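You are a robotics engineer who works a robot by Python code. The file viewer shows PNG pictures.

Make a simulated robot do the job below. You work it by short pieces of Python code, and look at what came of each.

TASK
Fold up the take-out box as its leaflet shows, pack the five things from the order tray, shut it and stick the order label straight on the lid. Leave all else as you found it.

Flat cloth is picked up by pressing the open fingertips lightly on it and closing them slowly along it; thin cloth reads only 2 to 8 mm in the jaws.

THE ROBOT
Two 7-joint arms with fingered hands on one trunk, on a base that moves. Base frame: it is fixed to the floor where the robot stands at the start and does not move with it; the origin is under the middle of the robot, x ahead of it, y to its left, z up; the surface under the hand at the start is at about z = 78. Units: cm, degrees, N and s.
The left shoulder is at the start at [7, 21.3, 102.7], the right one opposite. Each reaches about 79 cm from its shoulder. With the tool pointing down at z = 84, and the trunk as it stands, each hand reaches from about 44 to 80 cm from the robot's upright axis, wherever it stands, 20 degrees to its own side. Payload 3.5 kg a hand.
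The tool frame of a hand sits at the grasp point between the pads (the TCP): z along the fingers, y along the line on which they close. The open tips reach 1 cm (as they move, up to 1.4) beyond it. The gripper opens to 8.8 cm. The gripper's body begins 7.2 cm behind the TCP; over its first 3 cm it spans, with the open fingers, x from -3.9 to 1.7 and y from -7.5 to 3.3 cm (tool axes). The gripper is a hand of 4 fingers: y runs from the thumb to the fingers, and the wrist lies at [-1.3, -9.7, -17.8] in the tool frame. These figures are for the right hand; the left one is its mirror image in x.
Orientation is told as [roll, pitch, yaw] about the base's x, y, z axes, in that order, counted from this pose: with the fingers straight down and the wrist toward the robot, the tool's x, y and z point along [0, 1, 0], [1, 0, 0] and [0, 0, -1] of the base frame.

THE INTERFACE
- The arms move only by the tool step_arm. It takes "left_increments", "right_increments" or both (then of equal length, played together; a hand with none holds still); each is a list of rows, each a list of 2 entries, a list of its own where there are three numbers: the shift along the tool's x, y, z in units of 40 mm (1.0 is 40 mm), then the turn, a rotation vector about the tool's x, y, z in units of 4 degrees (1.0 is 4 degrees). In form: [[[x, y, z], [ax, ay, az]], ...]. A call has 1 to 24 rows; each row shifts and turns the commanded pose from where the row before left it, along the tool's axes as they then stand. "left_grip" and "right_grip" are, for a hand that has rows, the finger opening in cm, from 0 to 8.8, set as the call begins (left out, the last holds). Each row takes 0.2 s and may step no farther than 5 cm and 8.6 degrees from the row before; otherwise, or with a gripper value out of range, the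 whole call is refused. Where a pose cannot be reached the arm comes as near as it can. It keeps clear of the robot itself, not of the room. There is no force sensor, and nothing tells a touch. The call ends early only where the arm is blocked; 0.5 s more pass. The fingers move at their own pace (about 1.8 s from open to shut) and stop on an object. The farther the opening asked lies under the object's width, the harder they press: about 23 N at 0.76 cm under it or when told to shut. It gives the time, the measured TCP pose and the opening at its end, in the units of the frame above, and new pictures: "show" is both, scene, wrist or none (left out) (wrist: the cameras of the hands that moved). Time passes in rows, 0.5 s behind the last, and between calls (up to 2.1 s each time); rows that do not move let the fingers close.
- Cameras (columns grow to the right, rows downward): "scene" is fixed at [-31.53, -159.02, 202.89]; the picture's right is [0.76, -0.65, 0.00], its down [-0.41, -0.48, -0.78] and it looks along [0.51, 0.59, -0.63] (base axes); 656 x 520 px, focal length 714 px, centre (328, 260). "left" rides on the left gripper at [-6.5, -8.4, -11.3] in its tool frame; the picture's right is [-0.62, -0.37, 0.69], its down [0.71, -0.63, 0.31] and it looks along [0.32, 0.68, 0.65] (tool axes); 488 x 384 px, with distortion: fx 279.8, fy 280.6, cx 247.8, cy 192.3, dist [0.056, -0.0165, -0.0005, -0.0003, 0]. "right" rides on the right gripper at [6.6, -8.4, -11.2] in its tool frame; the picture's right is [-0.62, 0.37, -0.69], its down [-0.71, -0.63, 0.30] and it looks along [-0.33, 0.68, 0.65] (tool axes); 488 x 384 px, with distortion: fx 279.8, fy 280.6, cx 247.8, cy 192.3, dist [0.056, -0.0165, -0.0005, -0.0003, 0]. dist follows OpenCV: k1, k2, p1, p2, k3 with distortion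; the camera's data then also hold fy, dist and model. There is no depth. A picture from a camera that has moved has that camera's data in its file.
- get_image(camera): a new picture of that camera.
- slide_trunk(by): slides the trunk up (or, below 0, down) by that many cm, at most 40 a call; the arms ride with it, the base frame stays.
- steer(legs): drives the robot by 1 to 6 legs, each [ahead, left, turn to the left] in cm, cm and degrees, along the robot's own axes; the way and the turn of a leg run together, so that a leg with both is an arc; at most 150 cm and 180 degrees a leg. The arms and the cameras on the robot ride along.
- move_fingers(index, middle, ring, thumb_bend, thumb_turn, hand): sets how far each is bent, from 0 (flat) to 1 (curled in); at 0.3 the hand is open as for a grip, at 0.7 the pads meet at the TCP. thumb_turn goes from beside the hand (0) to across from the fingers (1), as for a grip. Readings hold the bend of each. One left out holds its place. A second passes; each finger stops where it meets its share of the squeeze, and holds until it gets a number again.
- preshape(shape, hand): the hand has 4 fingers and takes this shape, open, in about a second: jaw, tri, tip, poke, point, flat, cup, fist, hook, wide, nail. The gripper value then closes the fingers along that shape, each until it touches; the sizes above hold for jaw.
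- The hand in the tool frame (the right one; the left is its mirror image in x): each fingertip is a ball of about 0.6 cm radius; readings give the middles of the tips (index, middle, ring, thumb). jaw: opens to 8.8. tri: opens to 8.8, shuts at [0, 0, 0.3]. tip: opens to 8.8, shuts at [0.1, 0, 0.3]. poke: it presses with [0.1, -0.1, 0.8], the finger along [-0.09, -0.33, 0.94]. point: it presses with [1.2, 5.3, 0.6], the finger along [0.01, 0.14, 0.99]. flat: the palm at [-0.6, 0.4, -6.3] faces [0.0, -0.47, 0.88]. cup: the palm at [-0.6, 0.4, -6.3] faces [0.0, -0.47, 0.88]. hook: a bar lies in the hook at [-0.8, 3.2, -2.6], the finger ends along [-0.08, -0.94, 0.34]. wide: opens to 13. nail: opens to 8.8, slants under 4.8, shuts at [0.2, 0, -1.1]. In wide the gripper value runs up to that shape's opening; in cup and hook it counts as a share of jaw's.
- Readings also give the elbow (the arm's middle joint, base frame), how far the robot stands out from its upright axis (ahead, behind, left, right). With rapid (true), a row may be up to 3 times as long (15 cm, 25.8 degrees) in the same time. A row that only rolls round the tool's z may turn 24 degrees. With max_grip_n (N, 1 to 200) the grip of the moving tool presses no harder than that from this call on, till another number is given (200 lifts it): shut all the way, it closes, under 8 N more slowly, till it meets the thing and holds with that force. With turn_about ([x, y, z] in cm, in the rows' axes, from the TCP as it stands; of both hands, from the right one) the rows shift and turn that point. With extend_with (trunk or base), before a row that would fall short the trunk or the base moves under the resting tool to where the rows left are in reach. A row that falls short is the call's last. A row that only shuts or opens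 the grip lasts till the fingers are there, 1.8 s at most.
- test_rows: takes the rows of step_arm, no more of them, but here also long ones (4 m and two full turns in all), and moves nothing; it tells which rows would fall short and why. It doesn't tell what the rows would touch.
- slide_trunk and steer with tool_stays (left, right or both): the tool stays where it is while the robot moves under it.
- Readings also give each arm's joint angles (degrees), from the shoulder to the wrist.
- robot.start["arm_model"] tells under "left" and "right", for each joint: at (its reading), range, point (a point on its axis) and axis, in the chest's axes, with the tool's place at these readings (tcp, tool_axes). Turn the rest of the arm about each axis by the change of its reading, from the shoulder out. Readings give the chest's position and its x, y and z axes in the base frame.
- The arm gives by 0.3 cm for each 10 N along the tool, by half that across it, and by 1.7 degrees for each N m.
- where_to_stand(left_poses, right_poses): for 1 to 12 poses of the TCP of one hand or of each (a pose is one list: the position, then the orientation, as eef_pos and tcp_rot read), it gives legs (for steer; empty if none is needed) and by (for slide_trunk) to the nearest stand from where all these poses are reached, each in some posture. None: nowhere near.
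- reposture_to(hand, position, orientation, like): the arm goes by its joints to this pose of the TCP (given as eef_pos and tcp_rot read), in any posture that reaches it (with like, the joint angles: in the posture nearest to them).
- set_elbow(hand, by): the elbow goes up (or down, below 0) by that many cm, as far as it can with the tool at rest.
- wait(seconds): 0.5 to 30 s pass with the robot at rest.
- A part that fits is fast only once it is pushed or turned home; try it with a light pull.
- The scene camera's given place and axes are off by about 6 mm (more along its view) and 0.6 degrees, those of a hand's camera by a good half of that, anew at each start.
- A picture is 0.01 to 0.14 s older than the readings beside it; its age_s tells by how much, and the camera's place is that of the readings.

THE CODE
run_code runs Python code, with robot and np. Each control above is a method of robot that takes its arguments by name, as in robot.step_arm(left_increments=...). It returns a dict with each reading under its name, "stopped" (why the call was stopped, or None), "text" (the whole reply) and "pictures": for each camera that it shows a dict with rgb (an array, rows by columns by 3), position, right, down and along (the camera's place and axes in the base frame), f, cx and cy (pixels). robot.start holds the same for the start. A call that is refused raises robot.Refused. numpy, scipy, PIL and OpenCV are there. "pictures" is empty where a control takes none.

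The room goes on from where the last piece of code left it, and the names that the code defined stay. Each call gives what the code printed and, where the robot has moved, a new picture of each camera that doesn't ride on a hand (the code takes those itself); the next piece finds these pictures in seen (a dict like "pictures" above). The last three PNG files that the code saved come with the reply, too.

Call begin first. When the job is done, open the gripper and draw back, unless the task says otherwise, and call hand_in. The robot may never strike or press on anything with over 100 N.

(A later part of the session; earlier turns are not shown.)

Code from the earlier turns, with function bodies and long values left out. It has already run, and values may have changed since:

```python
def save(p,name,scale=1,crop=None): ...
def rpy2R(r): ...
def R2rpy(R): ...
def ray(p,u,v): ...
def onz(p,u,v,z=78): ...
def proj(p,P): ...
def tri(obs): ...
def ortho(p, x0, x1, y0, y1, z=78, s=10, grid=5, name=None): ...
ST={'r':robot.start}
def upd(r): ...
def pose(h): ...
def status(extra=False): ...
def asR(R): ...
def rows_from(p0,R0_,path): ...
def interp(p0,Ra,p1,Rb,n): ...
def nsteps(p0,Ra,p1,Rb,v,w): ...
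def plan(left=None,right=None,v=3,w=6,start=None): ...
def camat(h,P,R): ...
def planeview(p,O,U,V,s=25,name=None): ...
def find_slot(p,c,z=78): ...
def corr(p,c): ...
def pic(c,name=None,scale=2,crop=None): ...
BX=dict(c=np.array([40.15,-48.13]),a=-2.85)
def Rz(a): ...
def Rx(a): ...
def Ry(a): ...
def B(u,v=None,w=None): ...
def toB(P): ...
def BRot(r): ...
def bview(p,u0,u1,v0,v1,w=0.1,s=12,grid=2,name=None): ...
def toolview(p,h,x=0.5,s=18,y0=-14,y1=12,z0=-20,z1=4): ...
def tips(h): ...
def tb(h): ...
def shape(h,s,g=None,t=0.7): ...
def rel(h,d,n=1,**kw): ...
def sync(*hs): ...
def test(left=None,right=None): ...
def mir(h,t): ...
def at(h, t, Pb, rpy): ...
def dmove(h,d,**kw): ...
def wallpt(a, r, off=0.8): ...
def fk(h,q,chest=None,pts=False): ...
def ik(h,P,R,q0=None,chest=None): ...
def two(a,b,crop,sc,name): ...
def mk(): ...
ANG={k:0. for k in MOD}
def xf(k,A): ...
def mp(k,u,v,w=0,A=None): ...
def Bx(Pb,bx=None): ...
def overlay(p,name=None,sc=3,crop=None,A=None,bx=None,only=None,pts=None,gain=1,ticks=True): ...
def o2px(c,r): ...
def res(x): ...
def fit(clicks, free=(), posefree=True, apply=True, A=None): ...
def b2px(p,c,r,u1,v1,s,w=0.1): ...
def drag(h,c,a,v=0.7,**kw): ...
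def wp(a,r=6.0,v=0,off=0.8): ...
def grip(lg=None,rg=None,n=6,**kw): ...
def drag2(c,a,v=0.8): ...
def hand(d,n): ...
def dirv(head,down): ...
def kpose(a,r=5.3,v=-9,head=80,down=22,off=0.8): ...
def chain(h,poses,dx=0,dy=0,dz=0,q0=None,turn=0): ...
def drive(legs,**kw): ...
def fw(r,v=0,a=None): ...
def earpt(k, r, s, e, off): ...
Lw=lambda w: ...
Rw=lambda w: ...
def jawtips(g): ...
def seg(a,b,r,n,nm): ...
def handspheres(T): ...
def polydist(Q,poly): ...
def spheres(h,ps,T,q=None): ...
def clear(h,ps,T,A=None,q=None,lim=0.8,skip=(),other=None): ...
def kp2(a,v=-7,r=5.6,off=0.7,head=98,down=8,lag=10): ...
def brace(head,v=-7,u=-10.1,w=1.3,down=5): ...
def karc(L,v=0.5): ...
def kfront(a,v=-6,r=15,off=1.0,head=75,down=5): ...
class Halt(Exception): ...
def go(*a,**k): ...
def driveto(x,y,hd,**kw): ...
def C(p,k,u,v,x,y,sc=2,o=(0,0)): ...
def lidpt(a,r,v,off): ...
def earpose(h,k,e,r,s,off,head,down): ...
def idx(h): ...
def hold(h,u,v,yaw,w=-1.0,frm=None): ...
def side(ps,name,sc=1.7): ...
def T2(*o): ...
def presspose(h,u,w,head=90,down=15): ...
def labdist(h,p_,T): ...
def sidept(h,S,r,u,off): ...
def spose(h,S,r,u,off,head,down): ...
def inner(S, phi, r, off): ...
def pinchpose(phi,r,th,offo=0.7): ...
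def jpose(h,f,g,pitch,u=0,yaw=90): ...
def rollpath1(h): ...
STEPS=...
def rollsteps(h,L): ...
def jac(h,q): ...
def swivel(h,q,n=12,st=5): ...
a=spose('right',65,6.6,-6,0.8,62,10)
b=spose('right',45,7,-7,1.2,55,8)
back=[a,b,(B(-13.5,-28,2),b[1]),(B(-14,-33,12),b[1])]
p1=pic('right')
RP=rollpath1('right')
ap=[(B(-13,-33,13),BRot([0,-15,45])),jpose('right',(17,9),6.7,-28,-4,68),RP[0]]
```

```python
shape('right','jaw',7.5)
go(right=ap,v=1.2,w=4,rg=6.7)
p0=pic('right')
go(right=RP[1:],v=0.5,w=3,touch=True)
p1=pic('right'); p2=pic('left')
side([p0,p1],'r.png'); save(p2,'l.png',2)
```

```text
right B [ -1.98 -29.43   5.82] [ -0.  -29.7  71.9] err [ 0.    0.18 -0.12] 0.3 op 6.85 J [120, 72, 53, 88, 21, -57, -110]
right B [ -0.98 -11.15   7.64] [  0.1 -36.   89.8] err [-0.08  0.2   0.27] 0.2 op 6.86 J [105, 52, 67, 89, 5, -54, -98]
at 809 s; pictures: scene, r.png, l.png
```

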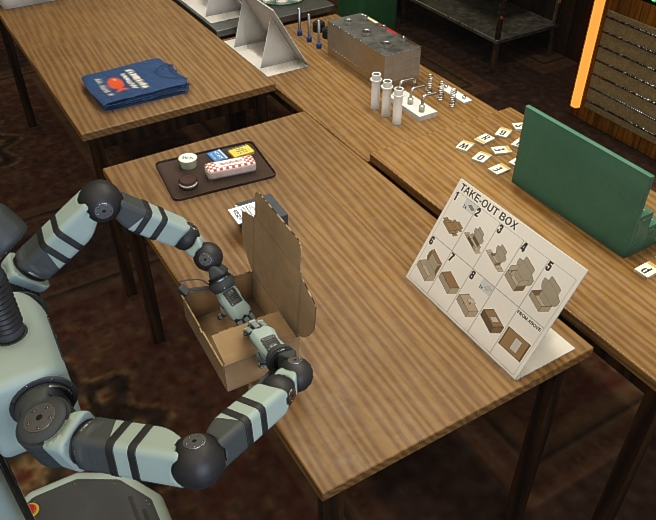

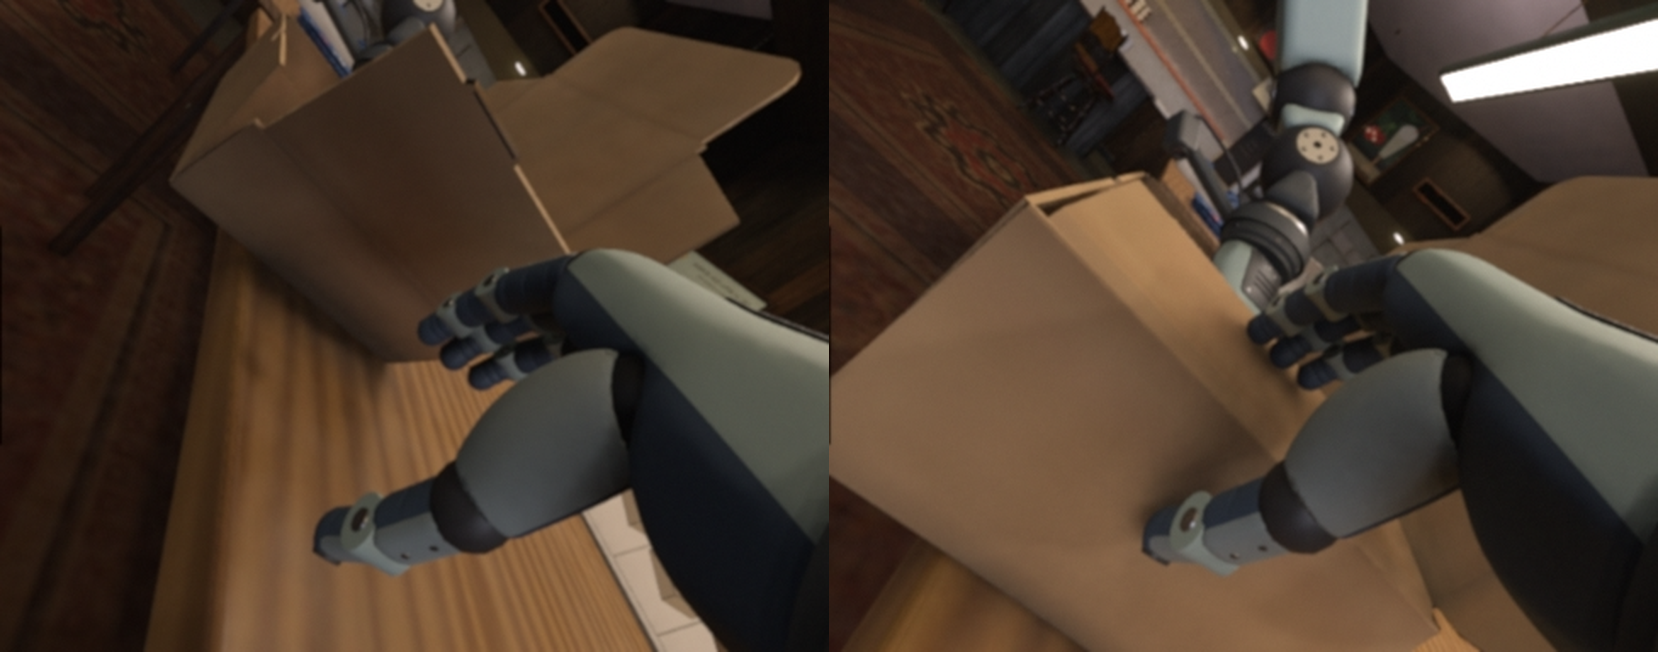

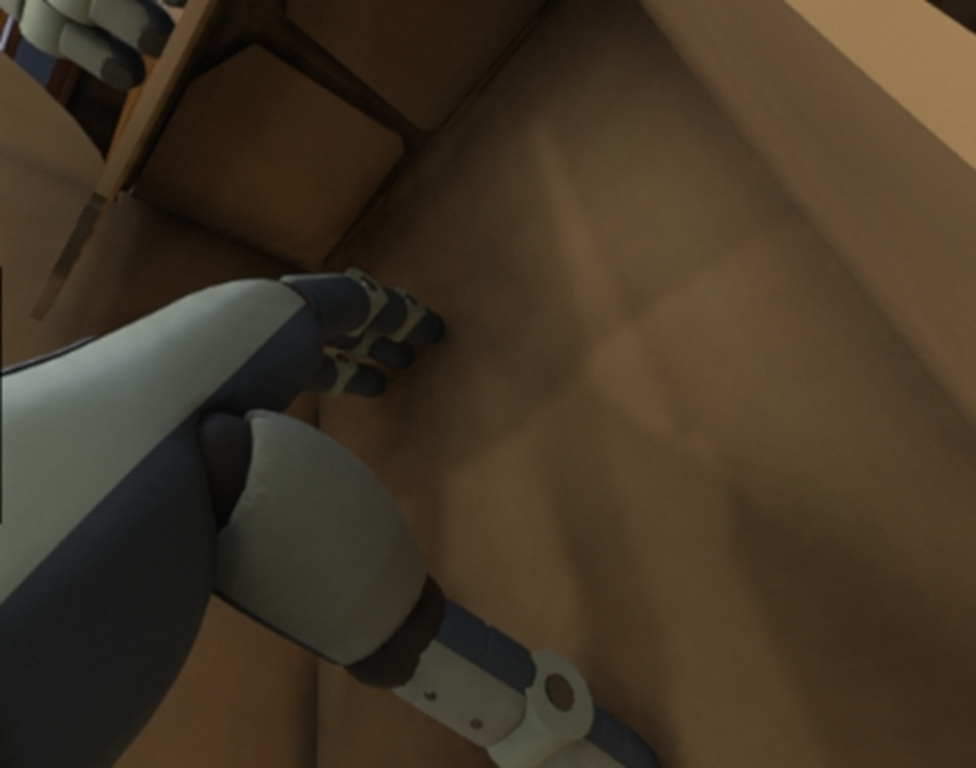

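```python
rollsteps('right',STEPS[:5])
p1=pic('right'); p2=pic('left')
side([p1,p2],'r.png'); print(tb('right'))
```

```text
105 5.98 5.72 [ -0.1   -7.95   8.48  -0.95 -14.03   5.15] None
120 5.24 4.88 [ -0.12  -8.18   7.12  -0.94 -14.13   5.09] None
135 4.36 4.3 [ -0.13  -8.42   5.71  -1.02 -13.91   4.46] None
150 3.27 3.6 [ -0.13  -9.3    4.97  -1.09 -13.9    4.52] None
165 2.14 2.25 [ -0.07 -10.71   4.15  -1.01 -13.82   4.23] None
[[ -1.49 -10.81   4.16]
 [ -0.07 -10.71   4.15]
 [  1.37 -10.68   4.36]
 [ -1.01 -13.82   4.23]]
at 821 s; pictures: scene, r.png
```

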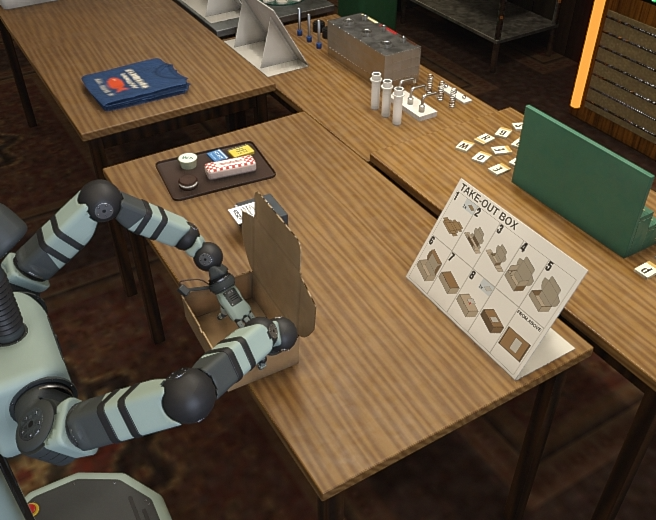

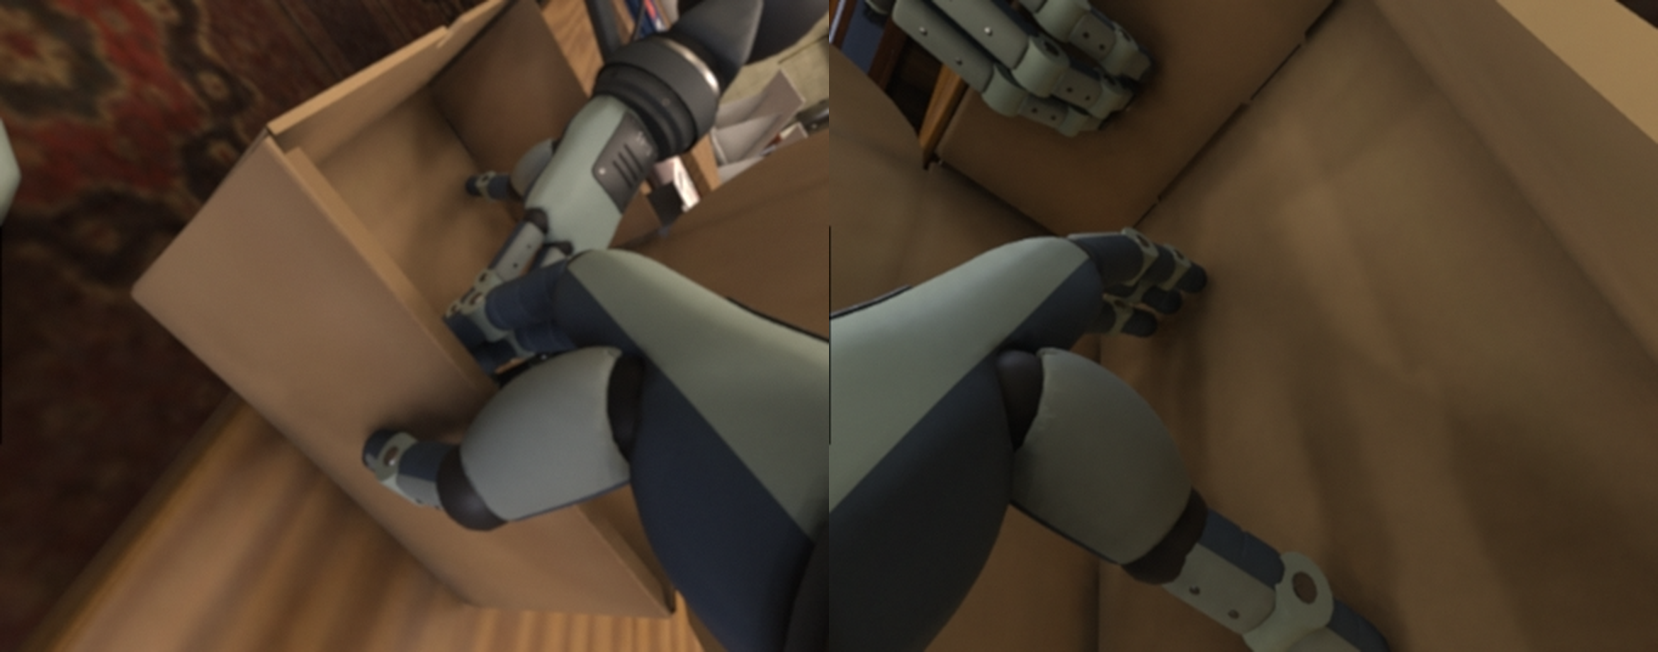

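```python
grip(rg=3.2,n=3)
go(right=(B(-0.9,-12.3,3.0),BRot([0,0,90])),v=0.5,w=3,touch=True)
grip(rg=0,n=5,max_grip_n=200)
print(ST['r']['right_opening'],tb('right'))
go(right=(B(-0.9,-12.8,3.0),BRot([0,0,90])),v=0.3,w=3,touch=True)
print(ST['r']['right_opening'],tb('right'))
p1=pic('right'); p2=pic('left')
side([p1,p2],'r.png')
```

```text
open 12.12 3.3 None
right B [ -1.01 -12.22   3.14] [-0.3  0.  90.1] err [-0.11  0.08  0.14] 0.3 op 3.06 J [123, 34, 50, 90, 29, -45, -104]
open 12.12 2.28 None
2.28 [[ -1.42 -10.62   2.69]
 [  0.02 -10.47   2.62]
 [  1.37 -10.5    2.92]
 [ -0.95 -13.67   2.73]]
right B [ -0.96 -12.4    3.11] [-0.2 -0.2 90.6] err [-0.06  0.4   0.11] 0.7 op 2.27 J [124, 34, 50, 90, 29, -45, -105]
2.27 [[ -1.45 -10.62   2.81]
 [  0.03 -10.59   2.82]
 [  1.39 -10.61   3.12]
 [ -0.95 -13.74   3.02]]
at 826 s; pictures: scene, r.png
```

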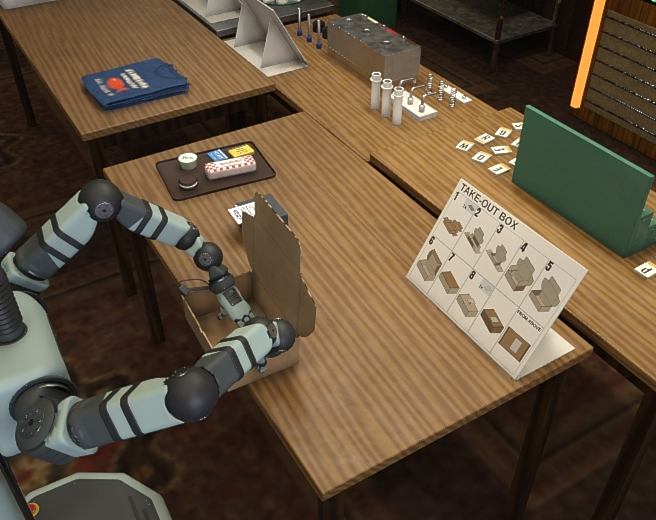

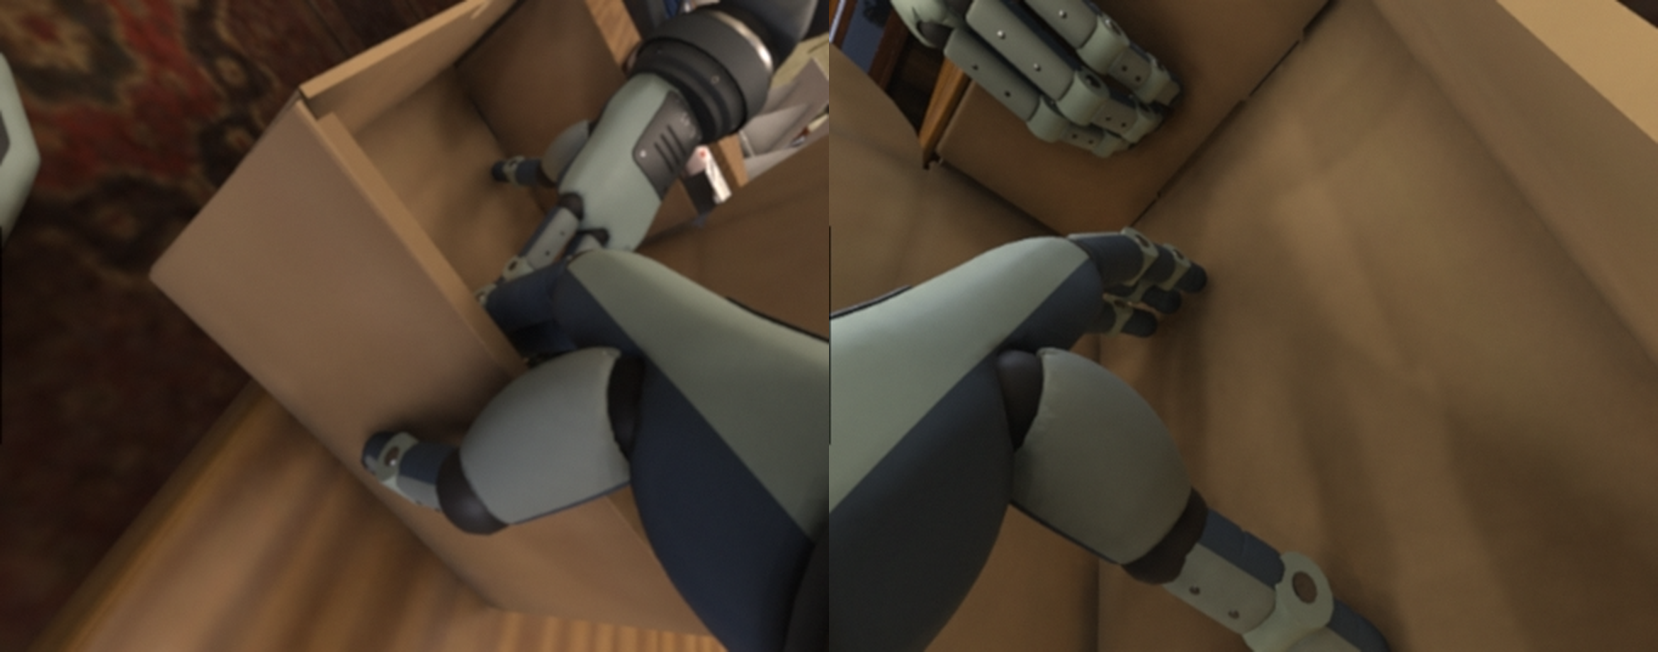

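```python
for pt,w in [(-5,3.1),(-10,3.3),(-15,3.5)]:
    go(right=(B(-0.9,-12.8,w),BRot([0,pt,90])),v=0.3,w=2,touch=True,quiet=True)
    print(pt,ST['r']['right_opening'],tb('right')[[1,3]].ravel())
    if ST['r']['right_opening']<1.4: break
go(right=(B(-0.9,-13.0,3.0),BRot([0,-5,90])),v=0.3,w=2,touch=True)
print(ST['r']['right_opening'],tb('right'))
p1=pic('right'); p2=pic('left')
side([p1,p2],'r.png')
```

```text
-5 2.16 [  0.   -10.79   2.9   -0.92 -13.8    2.9 ]
-10 1.85 [ -0.16 -11.37   3.19  -0.89 -13.7    2.93]
-15 1.68 [ -0.03 -11.46   3.39  -0.93 -13.85   3.17]
right B [ -0.95 -12.83   3.07] [ 0.  -5.5 90.3] err [-0.05  0.17  0.07] 0.6 op 1.3 J [122, 38, 50, 90, 25, -47, -105]
1.3 [[ -1.31 -11.63   2.79]
 [ -0.01 -11.49   2.91]
 [  1.35 -11.53   3.35]
 [ -0.84 -13.65   2.84]]
at 830 s; pictures: scene, r.png
```

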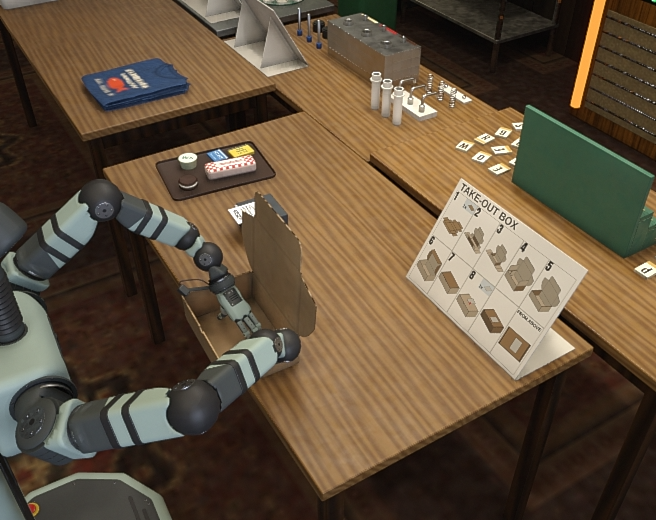

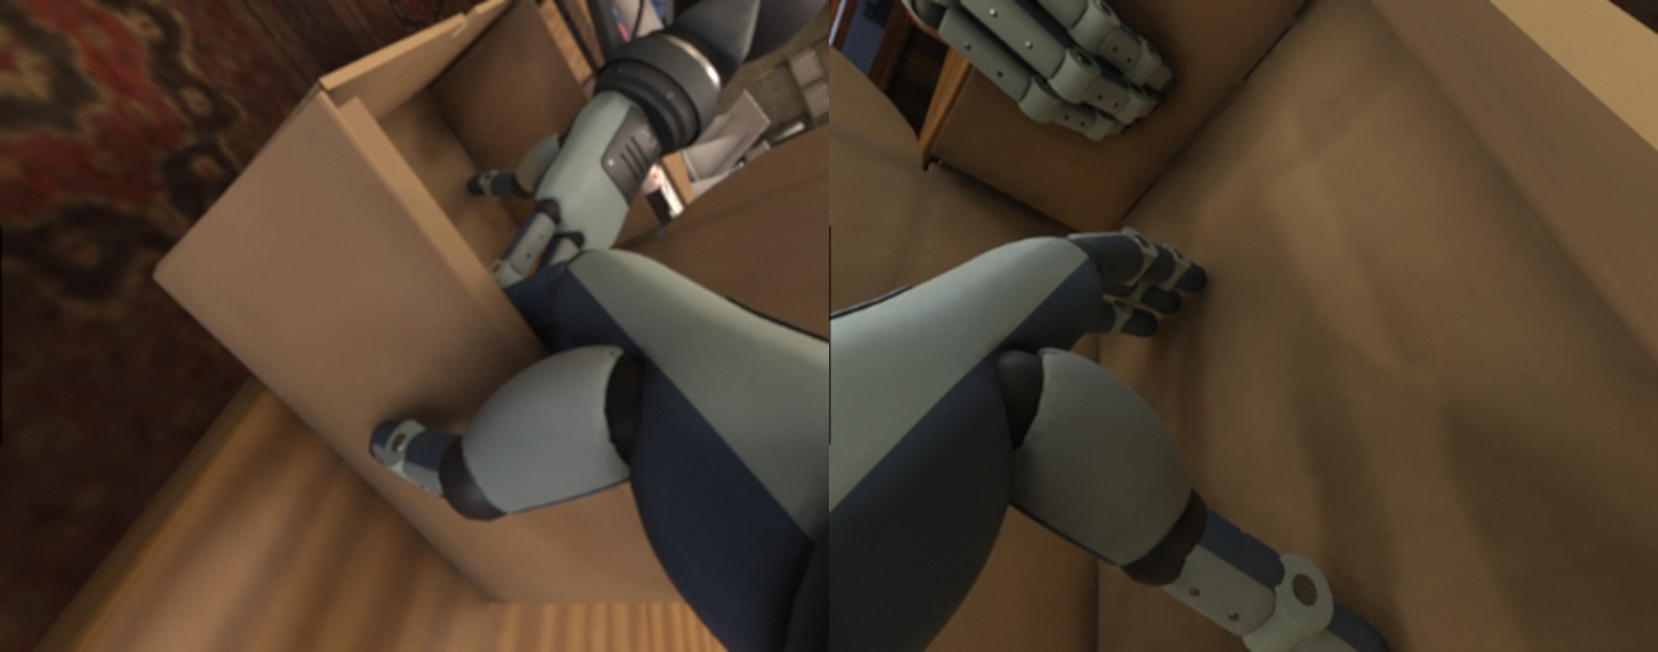

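```python
q0=pic('left')
for pt,w,v in [(-10,3.2,-13.0),(-13,3.3,-13.0),(-5,3.0,-13.0),(0,2.8,-12.9)]:
    go(right=(B(-0.9,v,w),BRot([0,pt,90])),v=0.3,w=2,touch=True,quiet=True)
    print(pt,ST['r']['right_opening'],tb('right')[[1,3]].ravel())
q1=pic('left')
grip(rg=3.2,n=4)
q2=pic('left')
from PIL import Image
im=np.hstack([x['rgb'][:170,40:330] for x in (q0,q1,q2)])
Image.fromarray(np.clip(im*1.8,0,255).astype(np.uint8)).resize((im.shape[1]*2,im.shape[0]*2),Image.LANCZOS).save('l.png')
```

```text
-10 1.18 [ -0.03 -11.72   2.99  -0.88 -13.64   2.78]
-13 0.81 [  0.03 -12.18   3.16  -0.78 -13.74   2.98]
-5 0.73 [ -0.13 -12.14   3.03  -0.93 -13.72   3.03]
0 0.71 [ -0.04 -11.98   2.97  -0.78 -13.63   2.93]
open 11.95 2.96 None
at 837 s; pictures: scene, l.png
```

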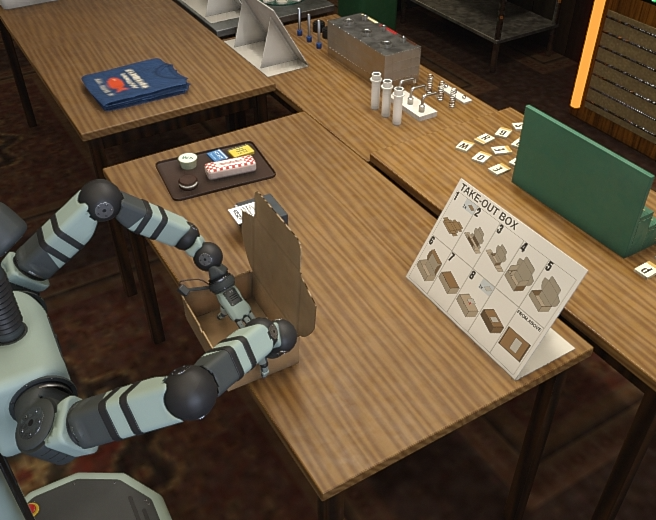

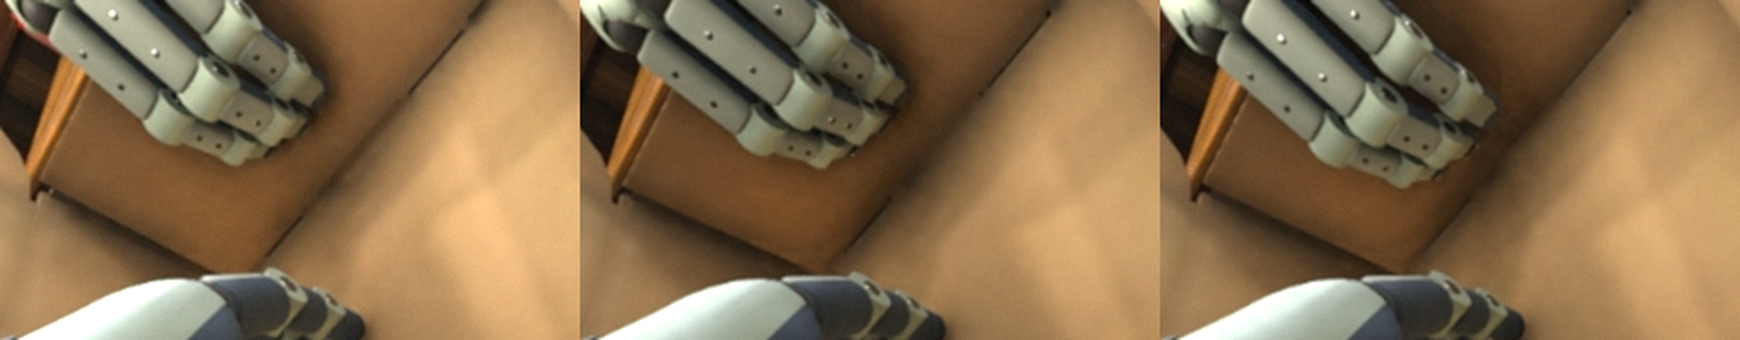

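```python
ANG.update(SR=90,rR=90,IR=90,eFR=90,eKR=90)
go(right=(B(-0.9,-12.9,11),BRot([0,0,90])),v=1.0)
go(right=(B(-5,-15,16),BRot([0,-5,75])),v=1.5)
p1=pic('right'); p2=pic('left')
overlay(p1,'r.png',sc=3,gain=1.4); save(p2,'l.png',2)
```

```text
right B [ -0.93 -12.79  11.08] [ 0.   0.  90.1] err [-0.03  0.11  0.08] 0.1 op 2.96 J [132, 32, 50, 85, 32, -55, -102]
right B [ -5.01 -15.    15.99] [ 0.1 -5.3 75.2] err [-0.01  0.   -0.01] 0.4 op 2.96 J [142, 47, 56, 101, 38, -45, -88]
at 842 s; pictures: scene, r.png, l.png
```

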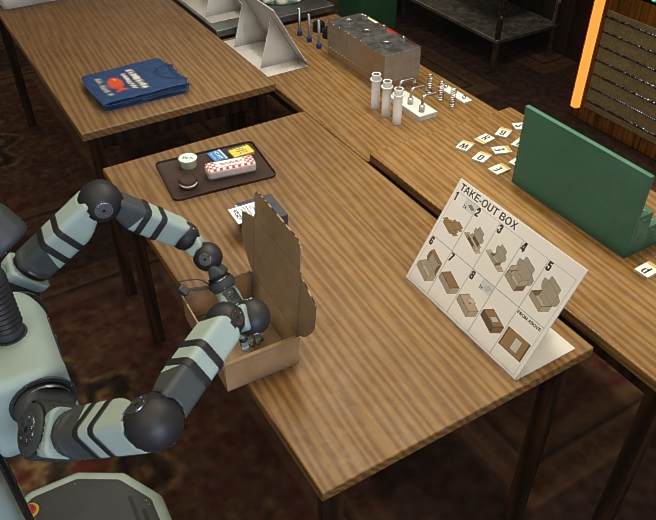

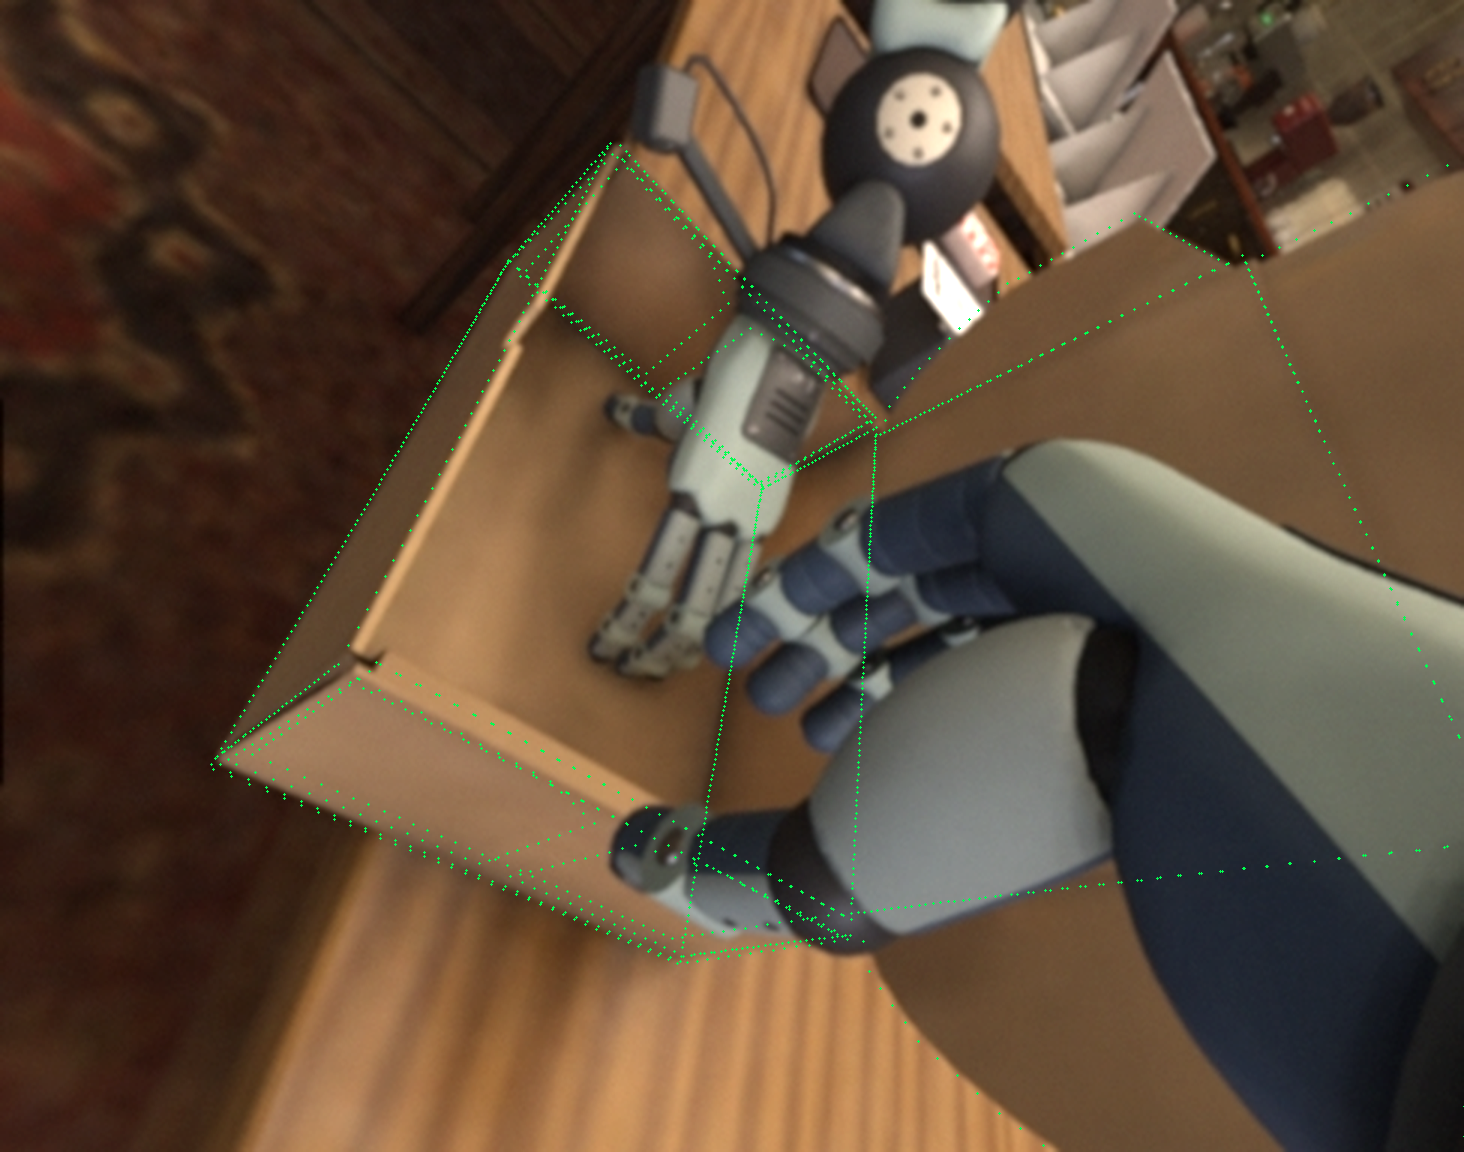

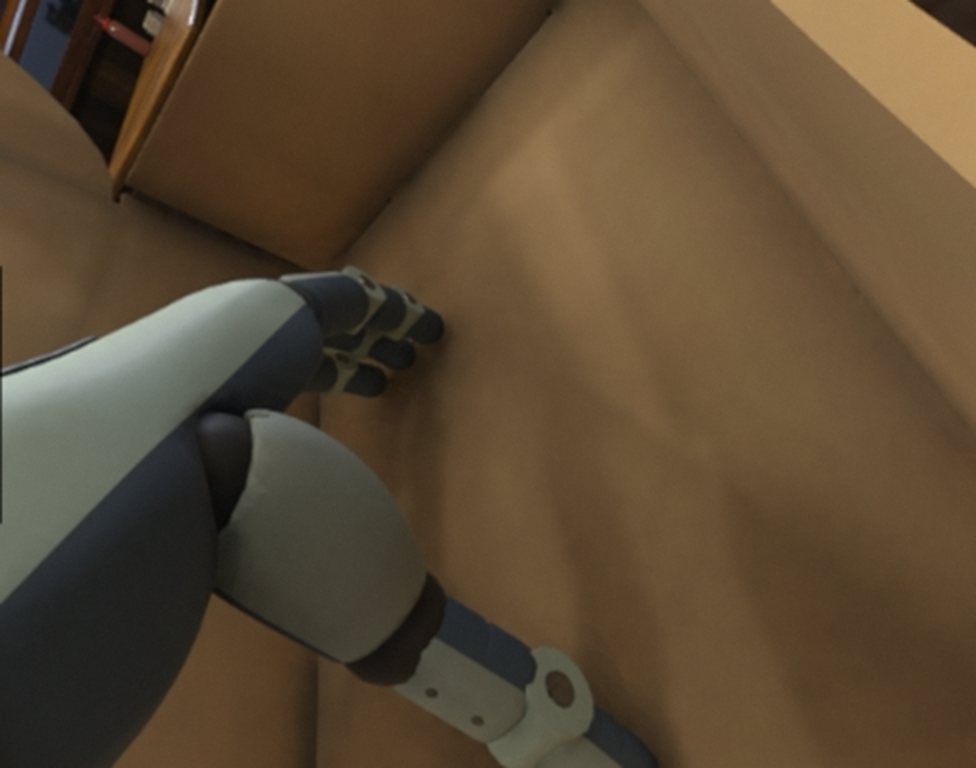

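```python
go(left=(B(0,3,4),BRot([0,0,-75])),v=0.8)
shape('left','jaw',3.2)
go(left=[(B(-1,6,12),BRot([0,0,-80])),(B(-0.9,13,13),BRot([0,0,-90]))],v=1.5)
go(right=(B(0,0,4),BRot([0,0,80])),v=1.0) if False else None
p1=pic('right'); p2=pic('left')
side([p1,p2],'r.png')
```

```text
left B [-0.07  2.96  3.3 ] [ -0.6   0.5 -74.9] err [-0.07 -0.04 -0.7 ] 0.8 op 11.96 J [138, -2, 5, 92, -37, -27, -46]
left B [-0.99 13.02 12.42] [ -0.5   0.2 -90. ] err [-0.09  0.02 -0.58] 0.5 op 3.37 J [143, 12, 1, 82, -50, -55, -53]
at 849 s; pictures: scene, r.png
```

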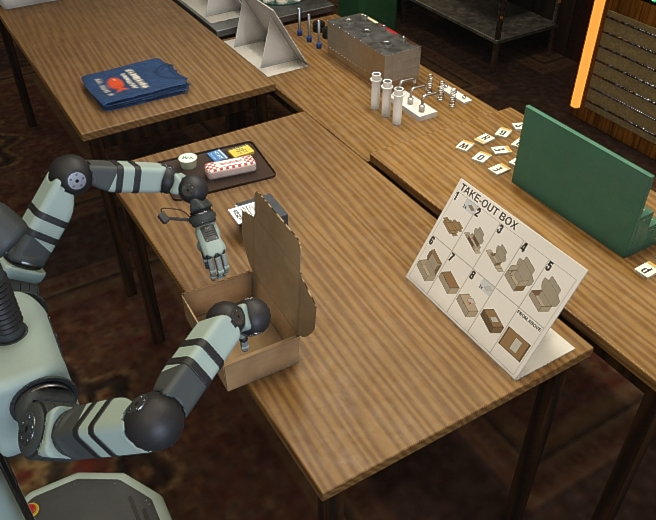

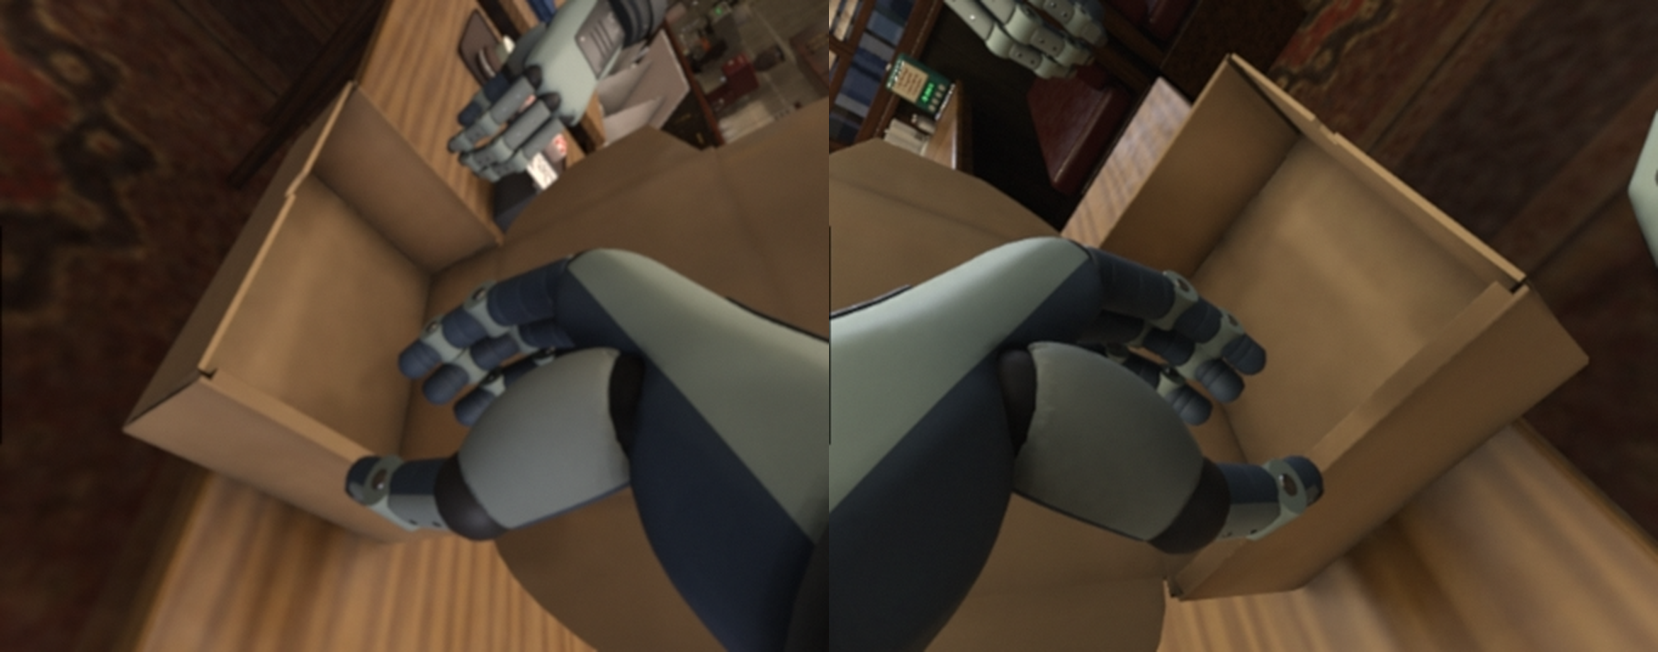

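```python
sync()
go(left=(B(-0.9,13,10),BRot([0,0,-90])),right=(B(-0.9,-12.9,10),BRot([0,0,90])),v=1.2,lg=3.4,rg=3.4)
go(left=(B(-0.9,13,3),BRot([0,0,-90])),right=(B(-0.9,-12.9,3),BRot([0,0,90])),v=0.7,touch=True)
grip(0,0,n=6,max_grip_n=200)
print(tb('left'),tb('right'))
p1=pic('right'); p2=pic('left')
side([p1,p2],'r.png')
```

```text
left B [-0.76 13.15  9.92] [ -0.2   0.  -90. ] err [ 0.14  0.15 -0.08] 0.2 op 3.47 J [141, 11, -1, 84, -50, -51, -56]
right B [ -0.95 -12.74   9.94] [-0.1 -0.1 89.8] err [-0.05  0.16 -0.06] 0.2 op 3.15 J [132, 33, 50, 87, 32, -53, -102]
left B [-0.89 13.07  2.97] [  0.1  -0.1 -90.2] err [ 0.01  0.07 -0.03] 0.2 op 3.47 J [135, 8, -5, 87, -49, -41, -64]
right B [ -0.95 -12.99   2.91] [-0.1  0.3 89.9] err [-0.05 -0.09 -0.09] 0.3 op 3.15 J [125, 34, 47, 90, 27, -45, -104]
open 0.57 0.07 None
[[-1.54 12.27  2.6 ]
 [ 0.14 12.31  2.67]
 [ 1.39 12.19  3.01]
 [-0.98 13.9   2.73]] [[ -1.53 -12.2    2.63]
 [ -0.08 -12.22   2.64]
 [  1.29 -12.1    2.89]
 [ -1.01 -13.81   2.65]]
at 857 s; pictures: scene, r.png
```

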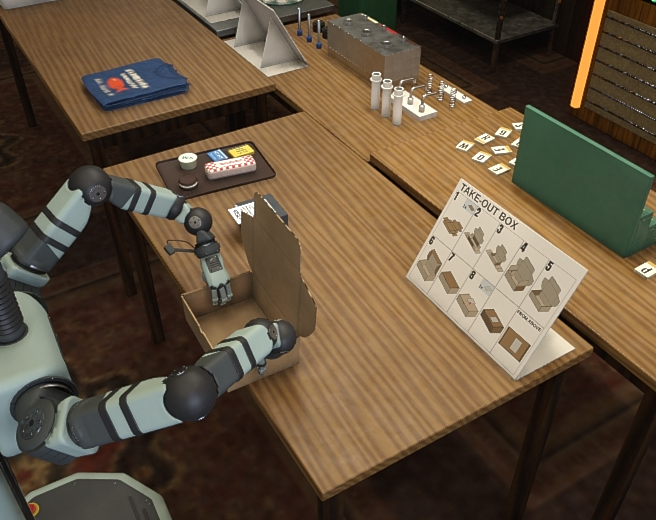

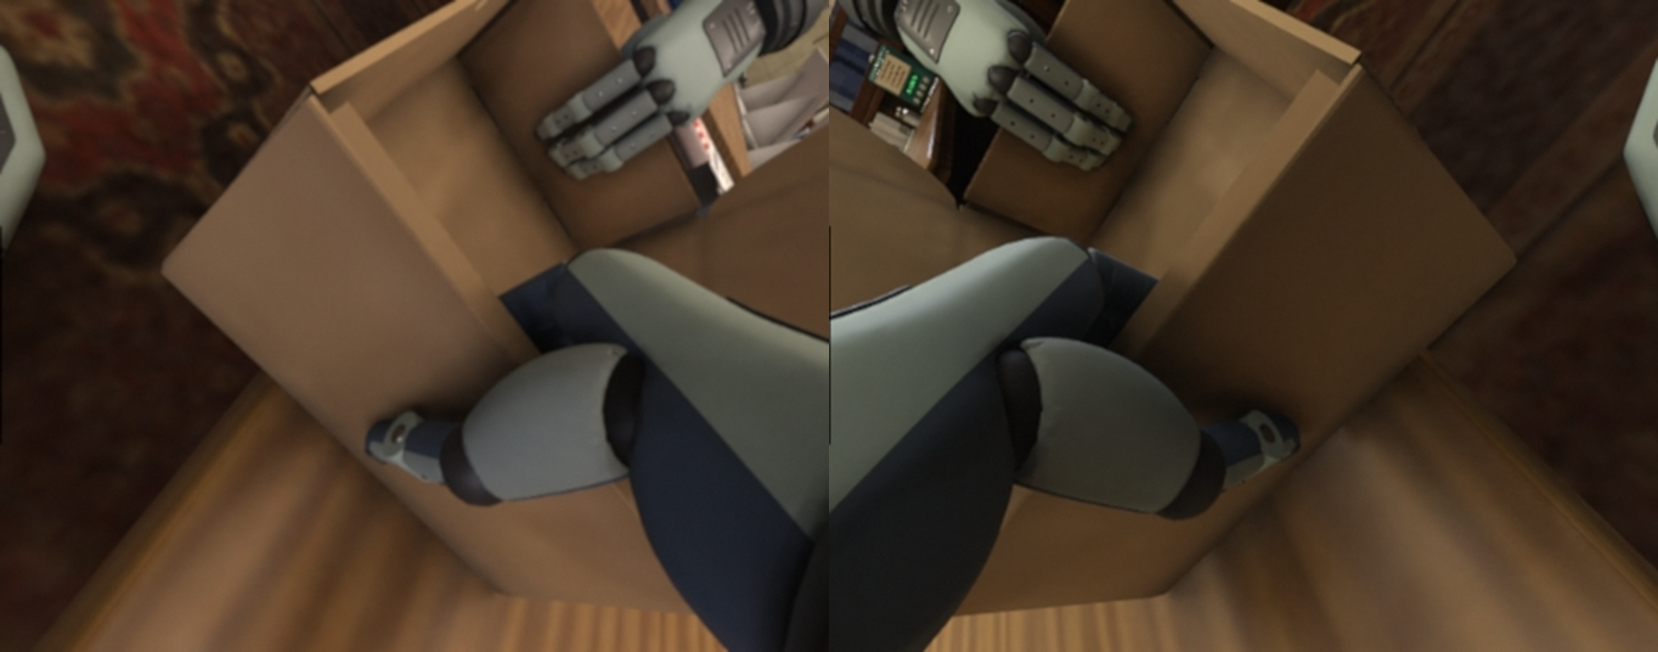

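```python
drag2(np.array([38.0,-52.0]),-10)
grip(3.4,3.4,n=4)
go(left=(B(-0.9,13,12),BRot([0,0,-90])),right=(B(-0.9,-13,12),BRot([0,0,90])),v=1.0)
go(left=(B(-6,17,18),BRot([0,0,-60])),right=(B(-6,-17,18),BRot([0,0,60])),v=1.5)
p1=pic('right'); p2=pic('left')
overlay(p1,'r.png',sc=2); overlay(p2,'l.png',sc=2); print(BX)
```

```text
left B [-0.88 13.04  2.93] [  0.1   0.2 -90.1] err [ 0.02  0.04 -0.07] 0.2 op 0.57 J [123, 14, 3, 64, -48, -54, -58]
right B [ -1.11 -12.92   2.92] [ 0.2  0.2 89.7] err [-0.21 -0.02 -0.08] 0.4 op 0.1 J [117, 21, 46, 66, 24, -57, -104]
open 3.34 3.37 None
left B [-0.75 12.93 11.75] [  0.    0.4 -90. ] err [ 0.15 -0.07 -0.25] 0.4 op 3.34 J [128, 17, 12, 58, -47, -67, -50]
right B [ -0.92 -12.92  12.17] [ 0.2  0.3 90.1] err [-0.02  0.08  0.17] 0.4 op 3.37 J [126, 18, 45, 59, 25, -69, -101]
left B [-6.14 16.83 17.8 ] [  0.2  -0.2 -59.7] err [-0.14 -0.17 -0.2 ] 0.4 op 3.34 J [157, 13, -8, 90, -38, -46, -39]
right B [ -6.23 -16.87  17.99] [-0.3  0.  59.8] err [-0.23  0.13 -0.01] 0.4 op 3.37 J [140, 36, 56, 87, 45, -43, -81]
{'c': array([ 38., -52.]), 'a': -10}
at 867 s; pictures: scene, r.png, l.png
```

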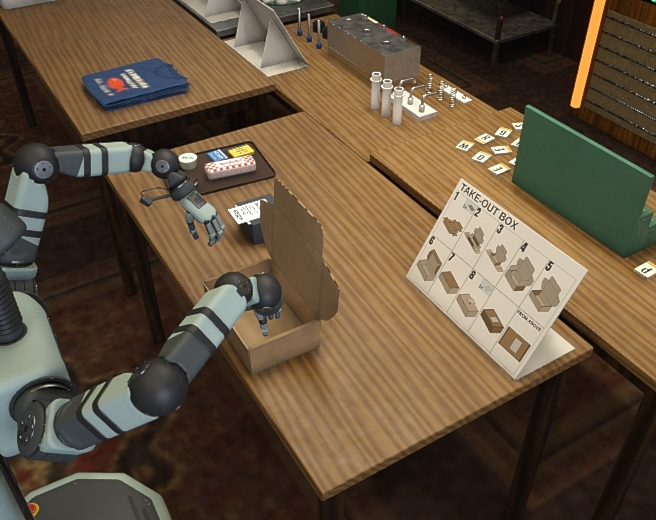

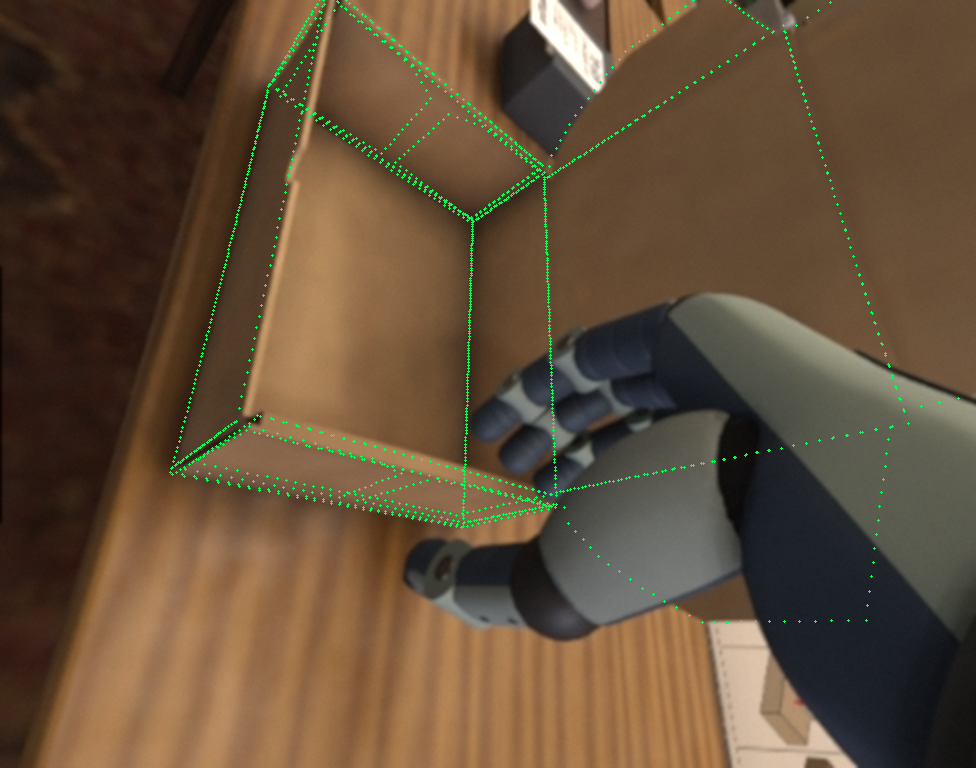

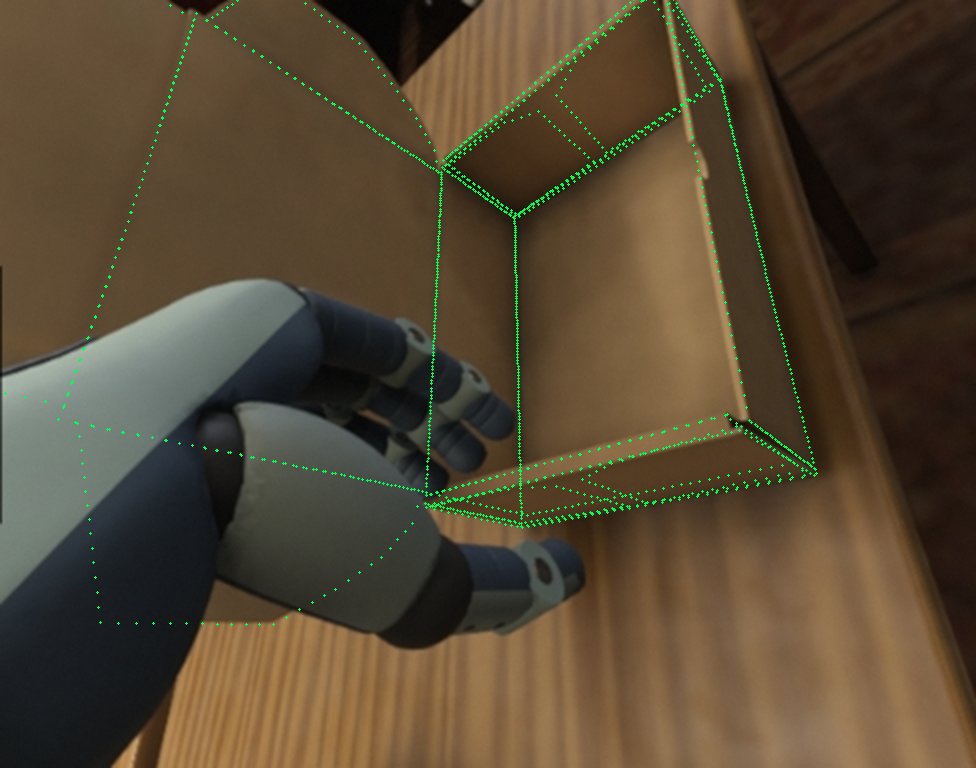

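```python
print(ST['r']['stands out'])
ANG.update(F=90,K=89,lid=-3)
go(left=(B(-14,22,20),BRot([0,0,-25])),right=(B(-14,-22,20),BRot([0,0,25])),v=2)
r=robot.slide_trunk(by=8); upd(r); sync(); status()
drive([[0,48,2]])
status()
```

```text
[58.1, 26.5, 37.5, 44.6]
left B [-13.96  22.34  20.06] [  0.1  -0.1 -25. ] err [0.04 0.34 0.06] 0.1 op 3.34 J [170, -14, -42, 115, -58, -27, -15]
right B [-14.02 -21.99  19.95] [-0.1  0.1 24.8] err [-0.02  0.01 -0.05] 0.2 op 3.37 J [157, 50, 59, 113, 62, -24, -46]
l [28.27, -27.78, 106.27] [0.2, 0.0, -35.0] op 3.34 J [169.7, -14.4, -42.1, 114.4, -58.3, -26.8, -14.9] el [-3.19, -30.3, 133.07]
r [20.27, -71.19, 106.22] [0.0, 0.1, 14.8] op 3.37 J [156.0, 49.9, 59.9, 113.4, 63.2, -23.5, -46.6] el [-11.96, -87.78, 123.16]
t 870.8 base [-20.21, -42.9, -11.6] chest [-19.95, -43.27, 104.75] stopped None
[-11.94, 5.27, -8.5] None
l [35.79, 22.59, 106.43] [0.2, 0.0, -32.1] op 3.34 J [169.8, -14.4, -42.1, 114.4, -58.4, -26.9, -14.9] el [4.78, 18.29, 133.23]
r [30.22, -21.38, 106.32] [0.0, 0.0, 17.7] op 3.37 J [156.0, 49.8, 59.9, 113.2, 63.2, -23.6, -46.7] el [-1.34, -39.49, 123.15]
t 873.9 base [-11.94, 5.27, -8.5] chest [-11.5, 4.69, 104.74] stopped None
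at 874 s; pictures: scene
```

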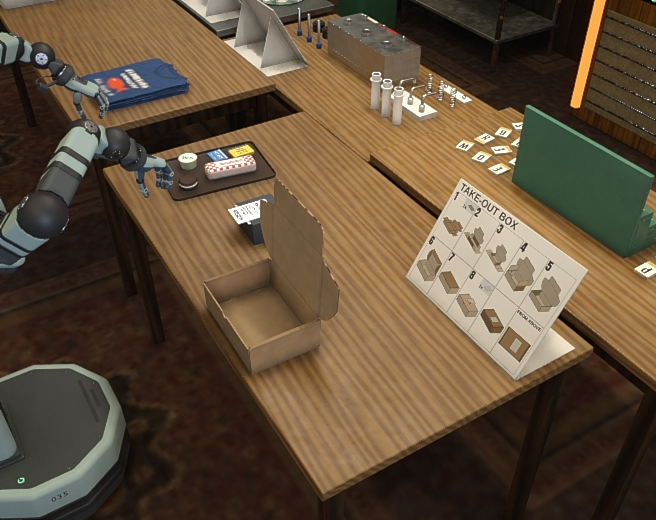

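```python
go(right=(np.array([30,-14,104.]),[0,0,15]),v=2)
driveto(4,4,-9)
sync()
go(left=(np.array([60,22,102.]),[0,0,-20]),v=2,lg=8.8)
p1=pic('left','l.png',3)
```

```text
right B [-14.52  36.22  25.66] [-0.1  0.1 25.1] err [-0.04  0.19 -0.04] 0.2 op 3.37 J [153, 40, 64, 120, 59, -17, -28]
[4.07, 3.85, -8.6] None
left B [ 8.86 76.58 23.56] [ 0.   0.2 -9.9] err [ 0.04 -0.11 -0.14] 0.2 op 8.23 J [156, -12, -38, 104, -48, -18, -3]
at 879 s; pictures: scene, l.png
```

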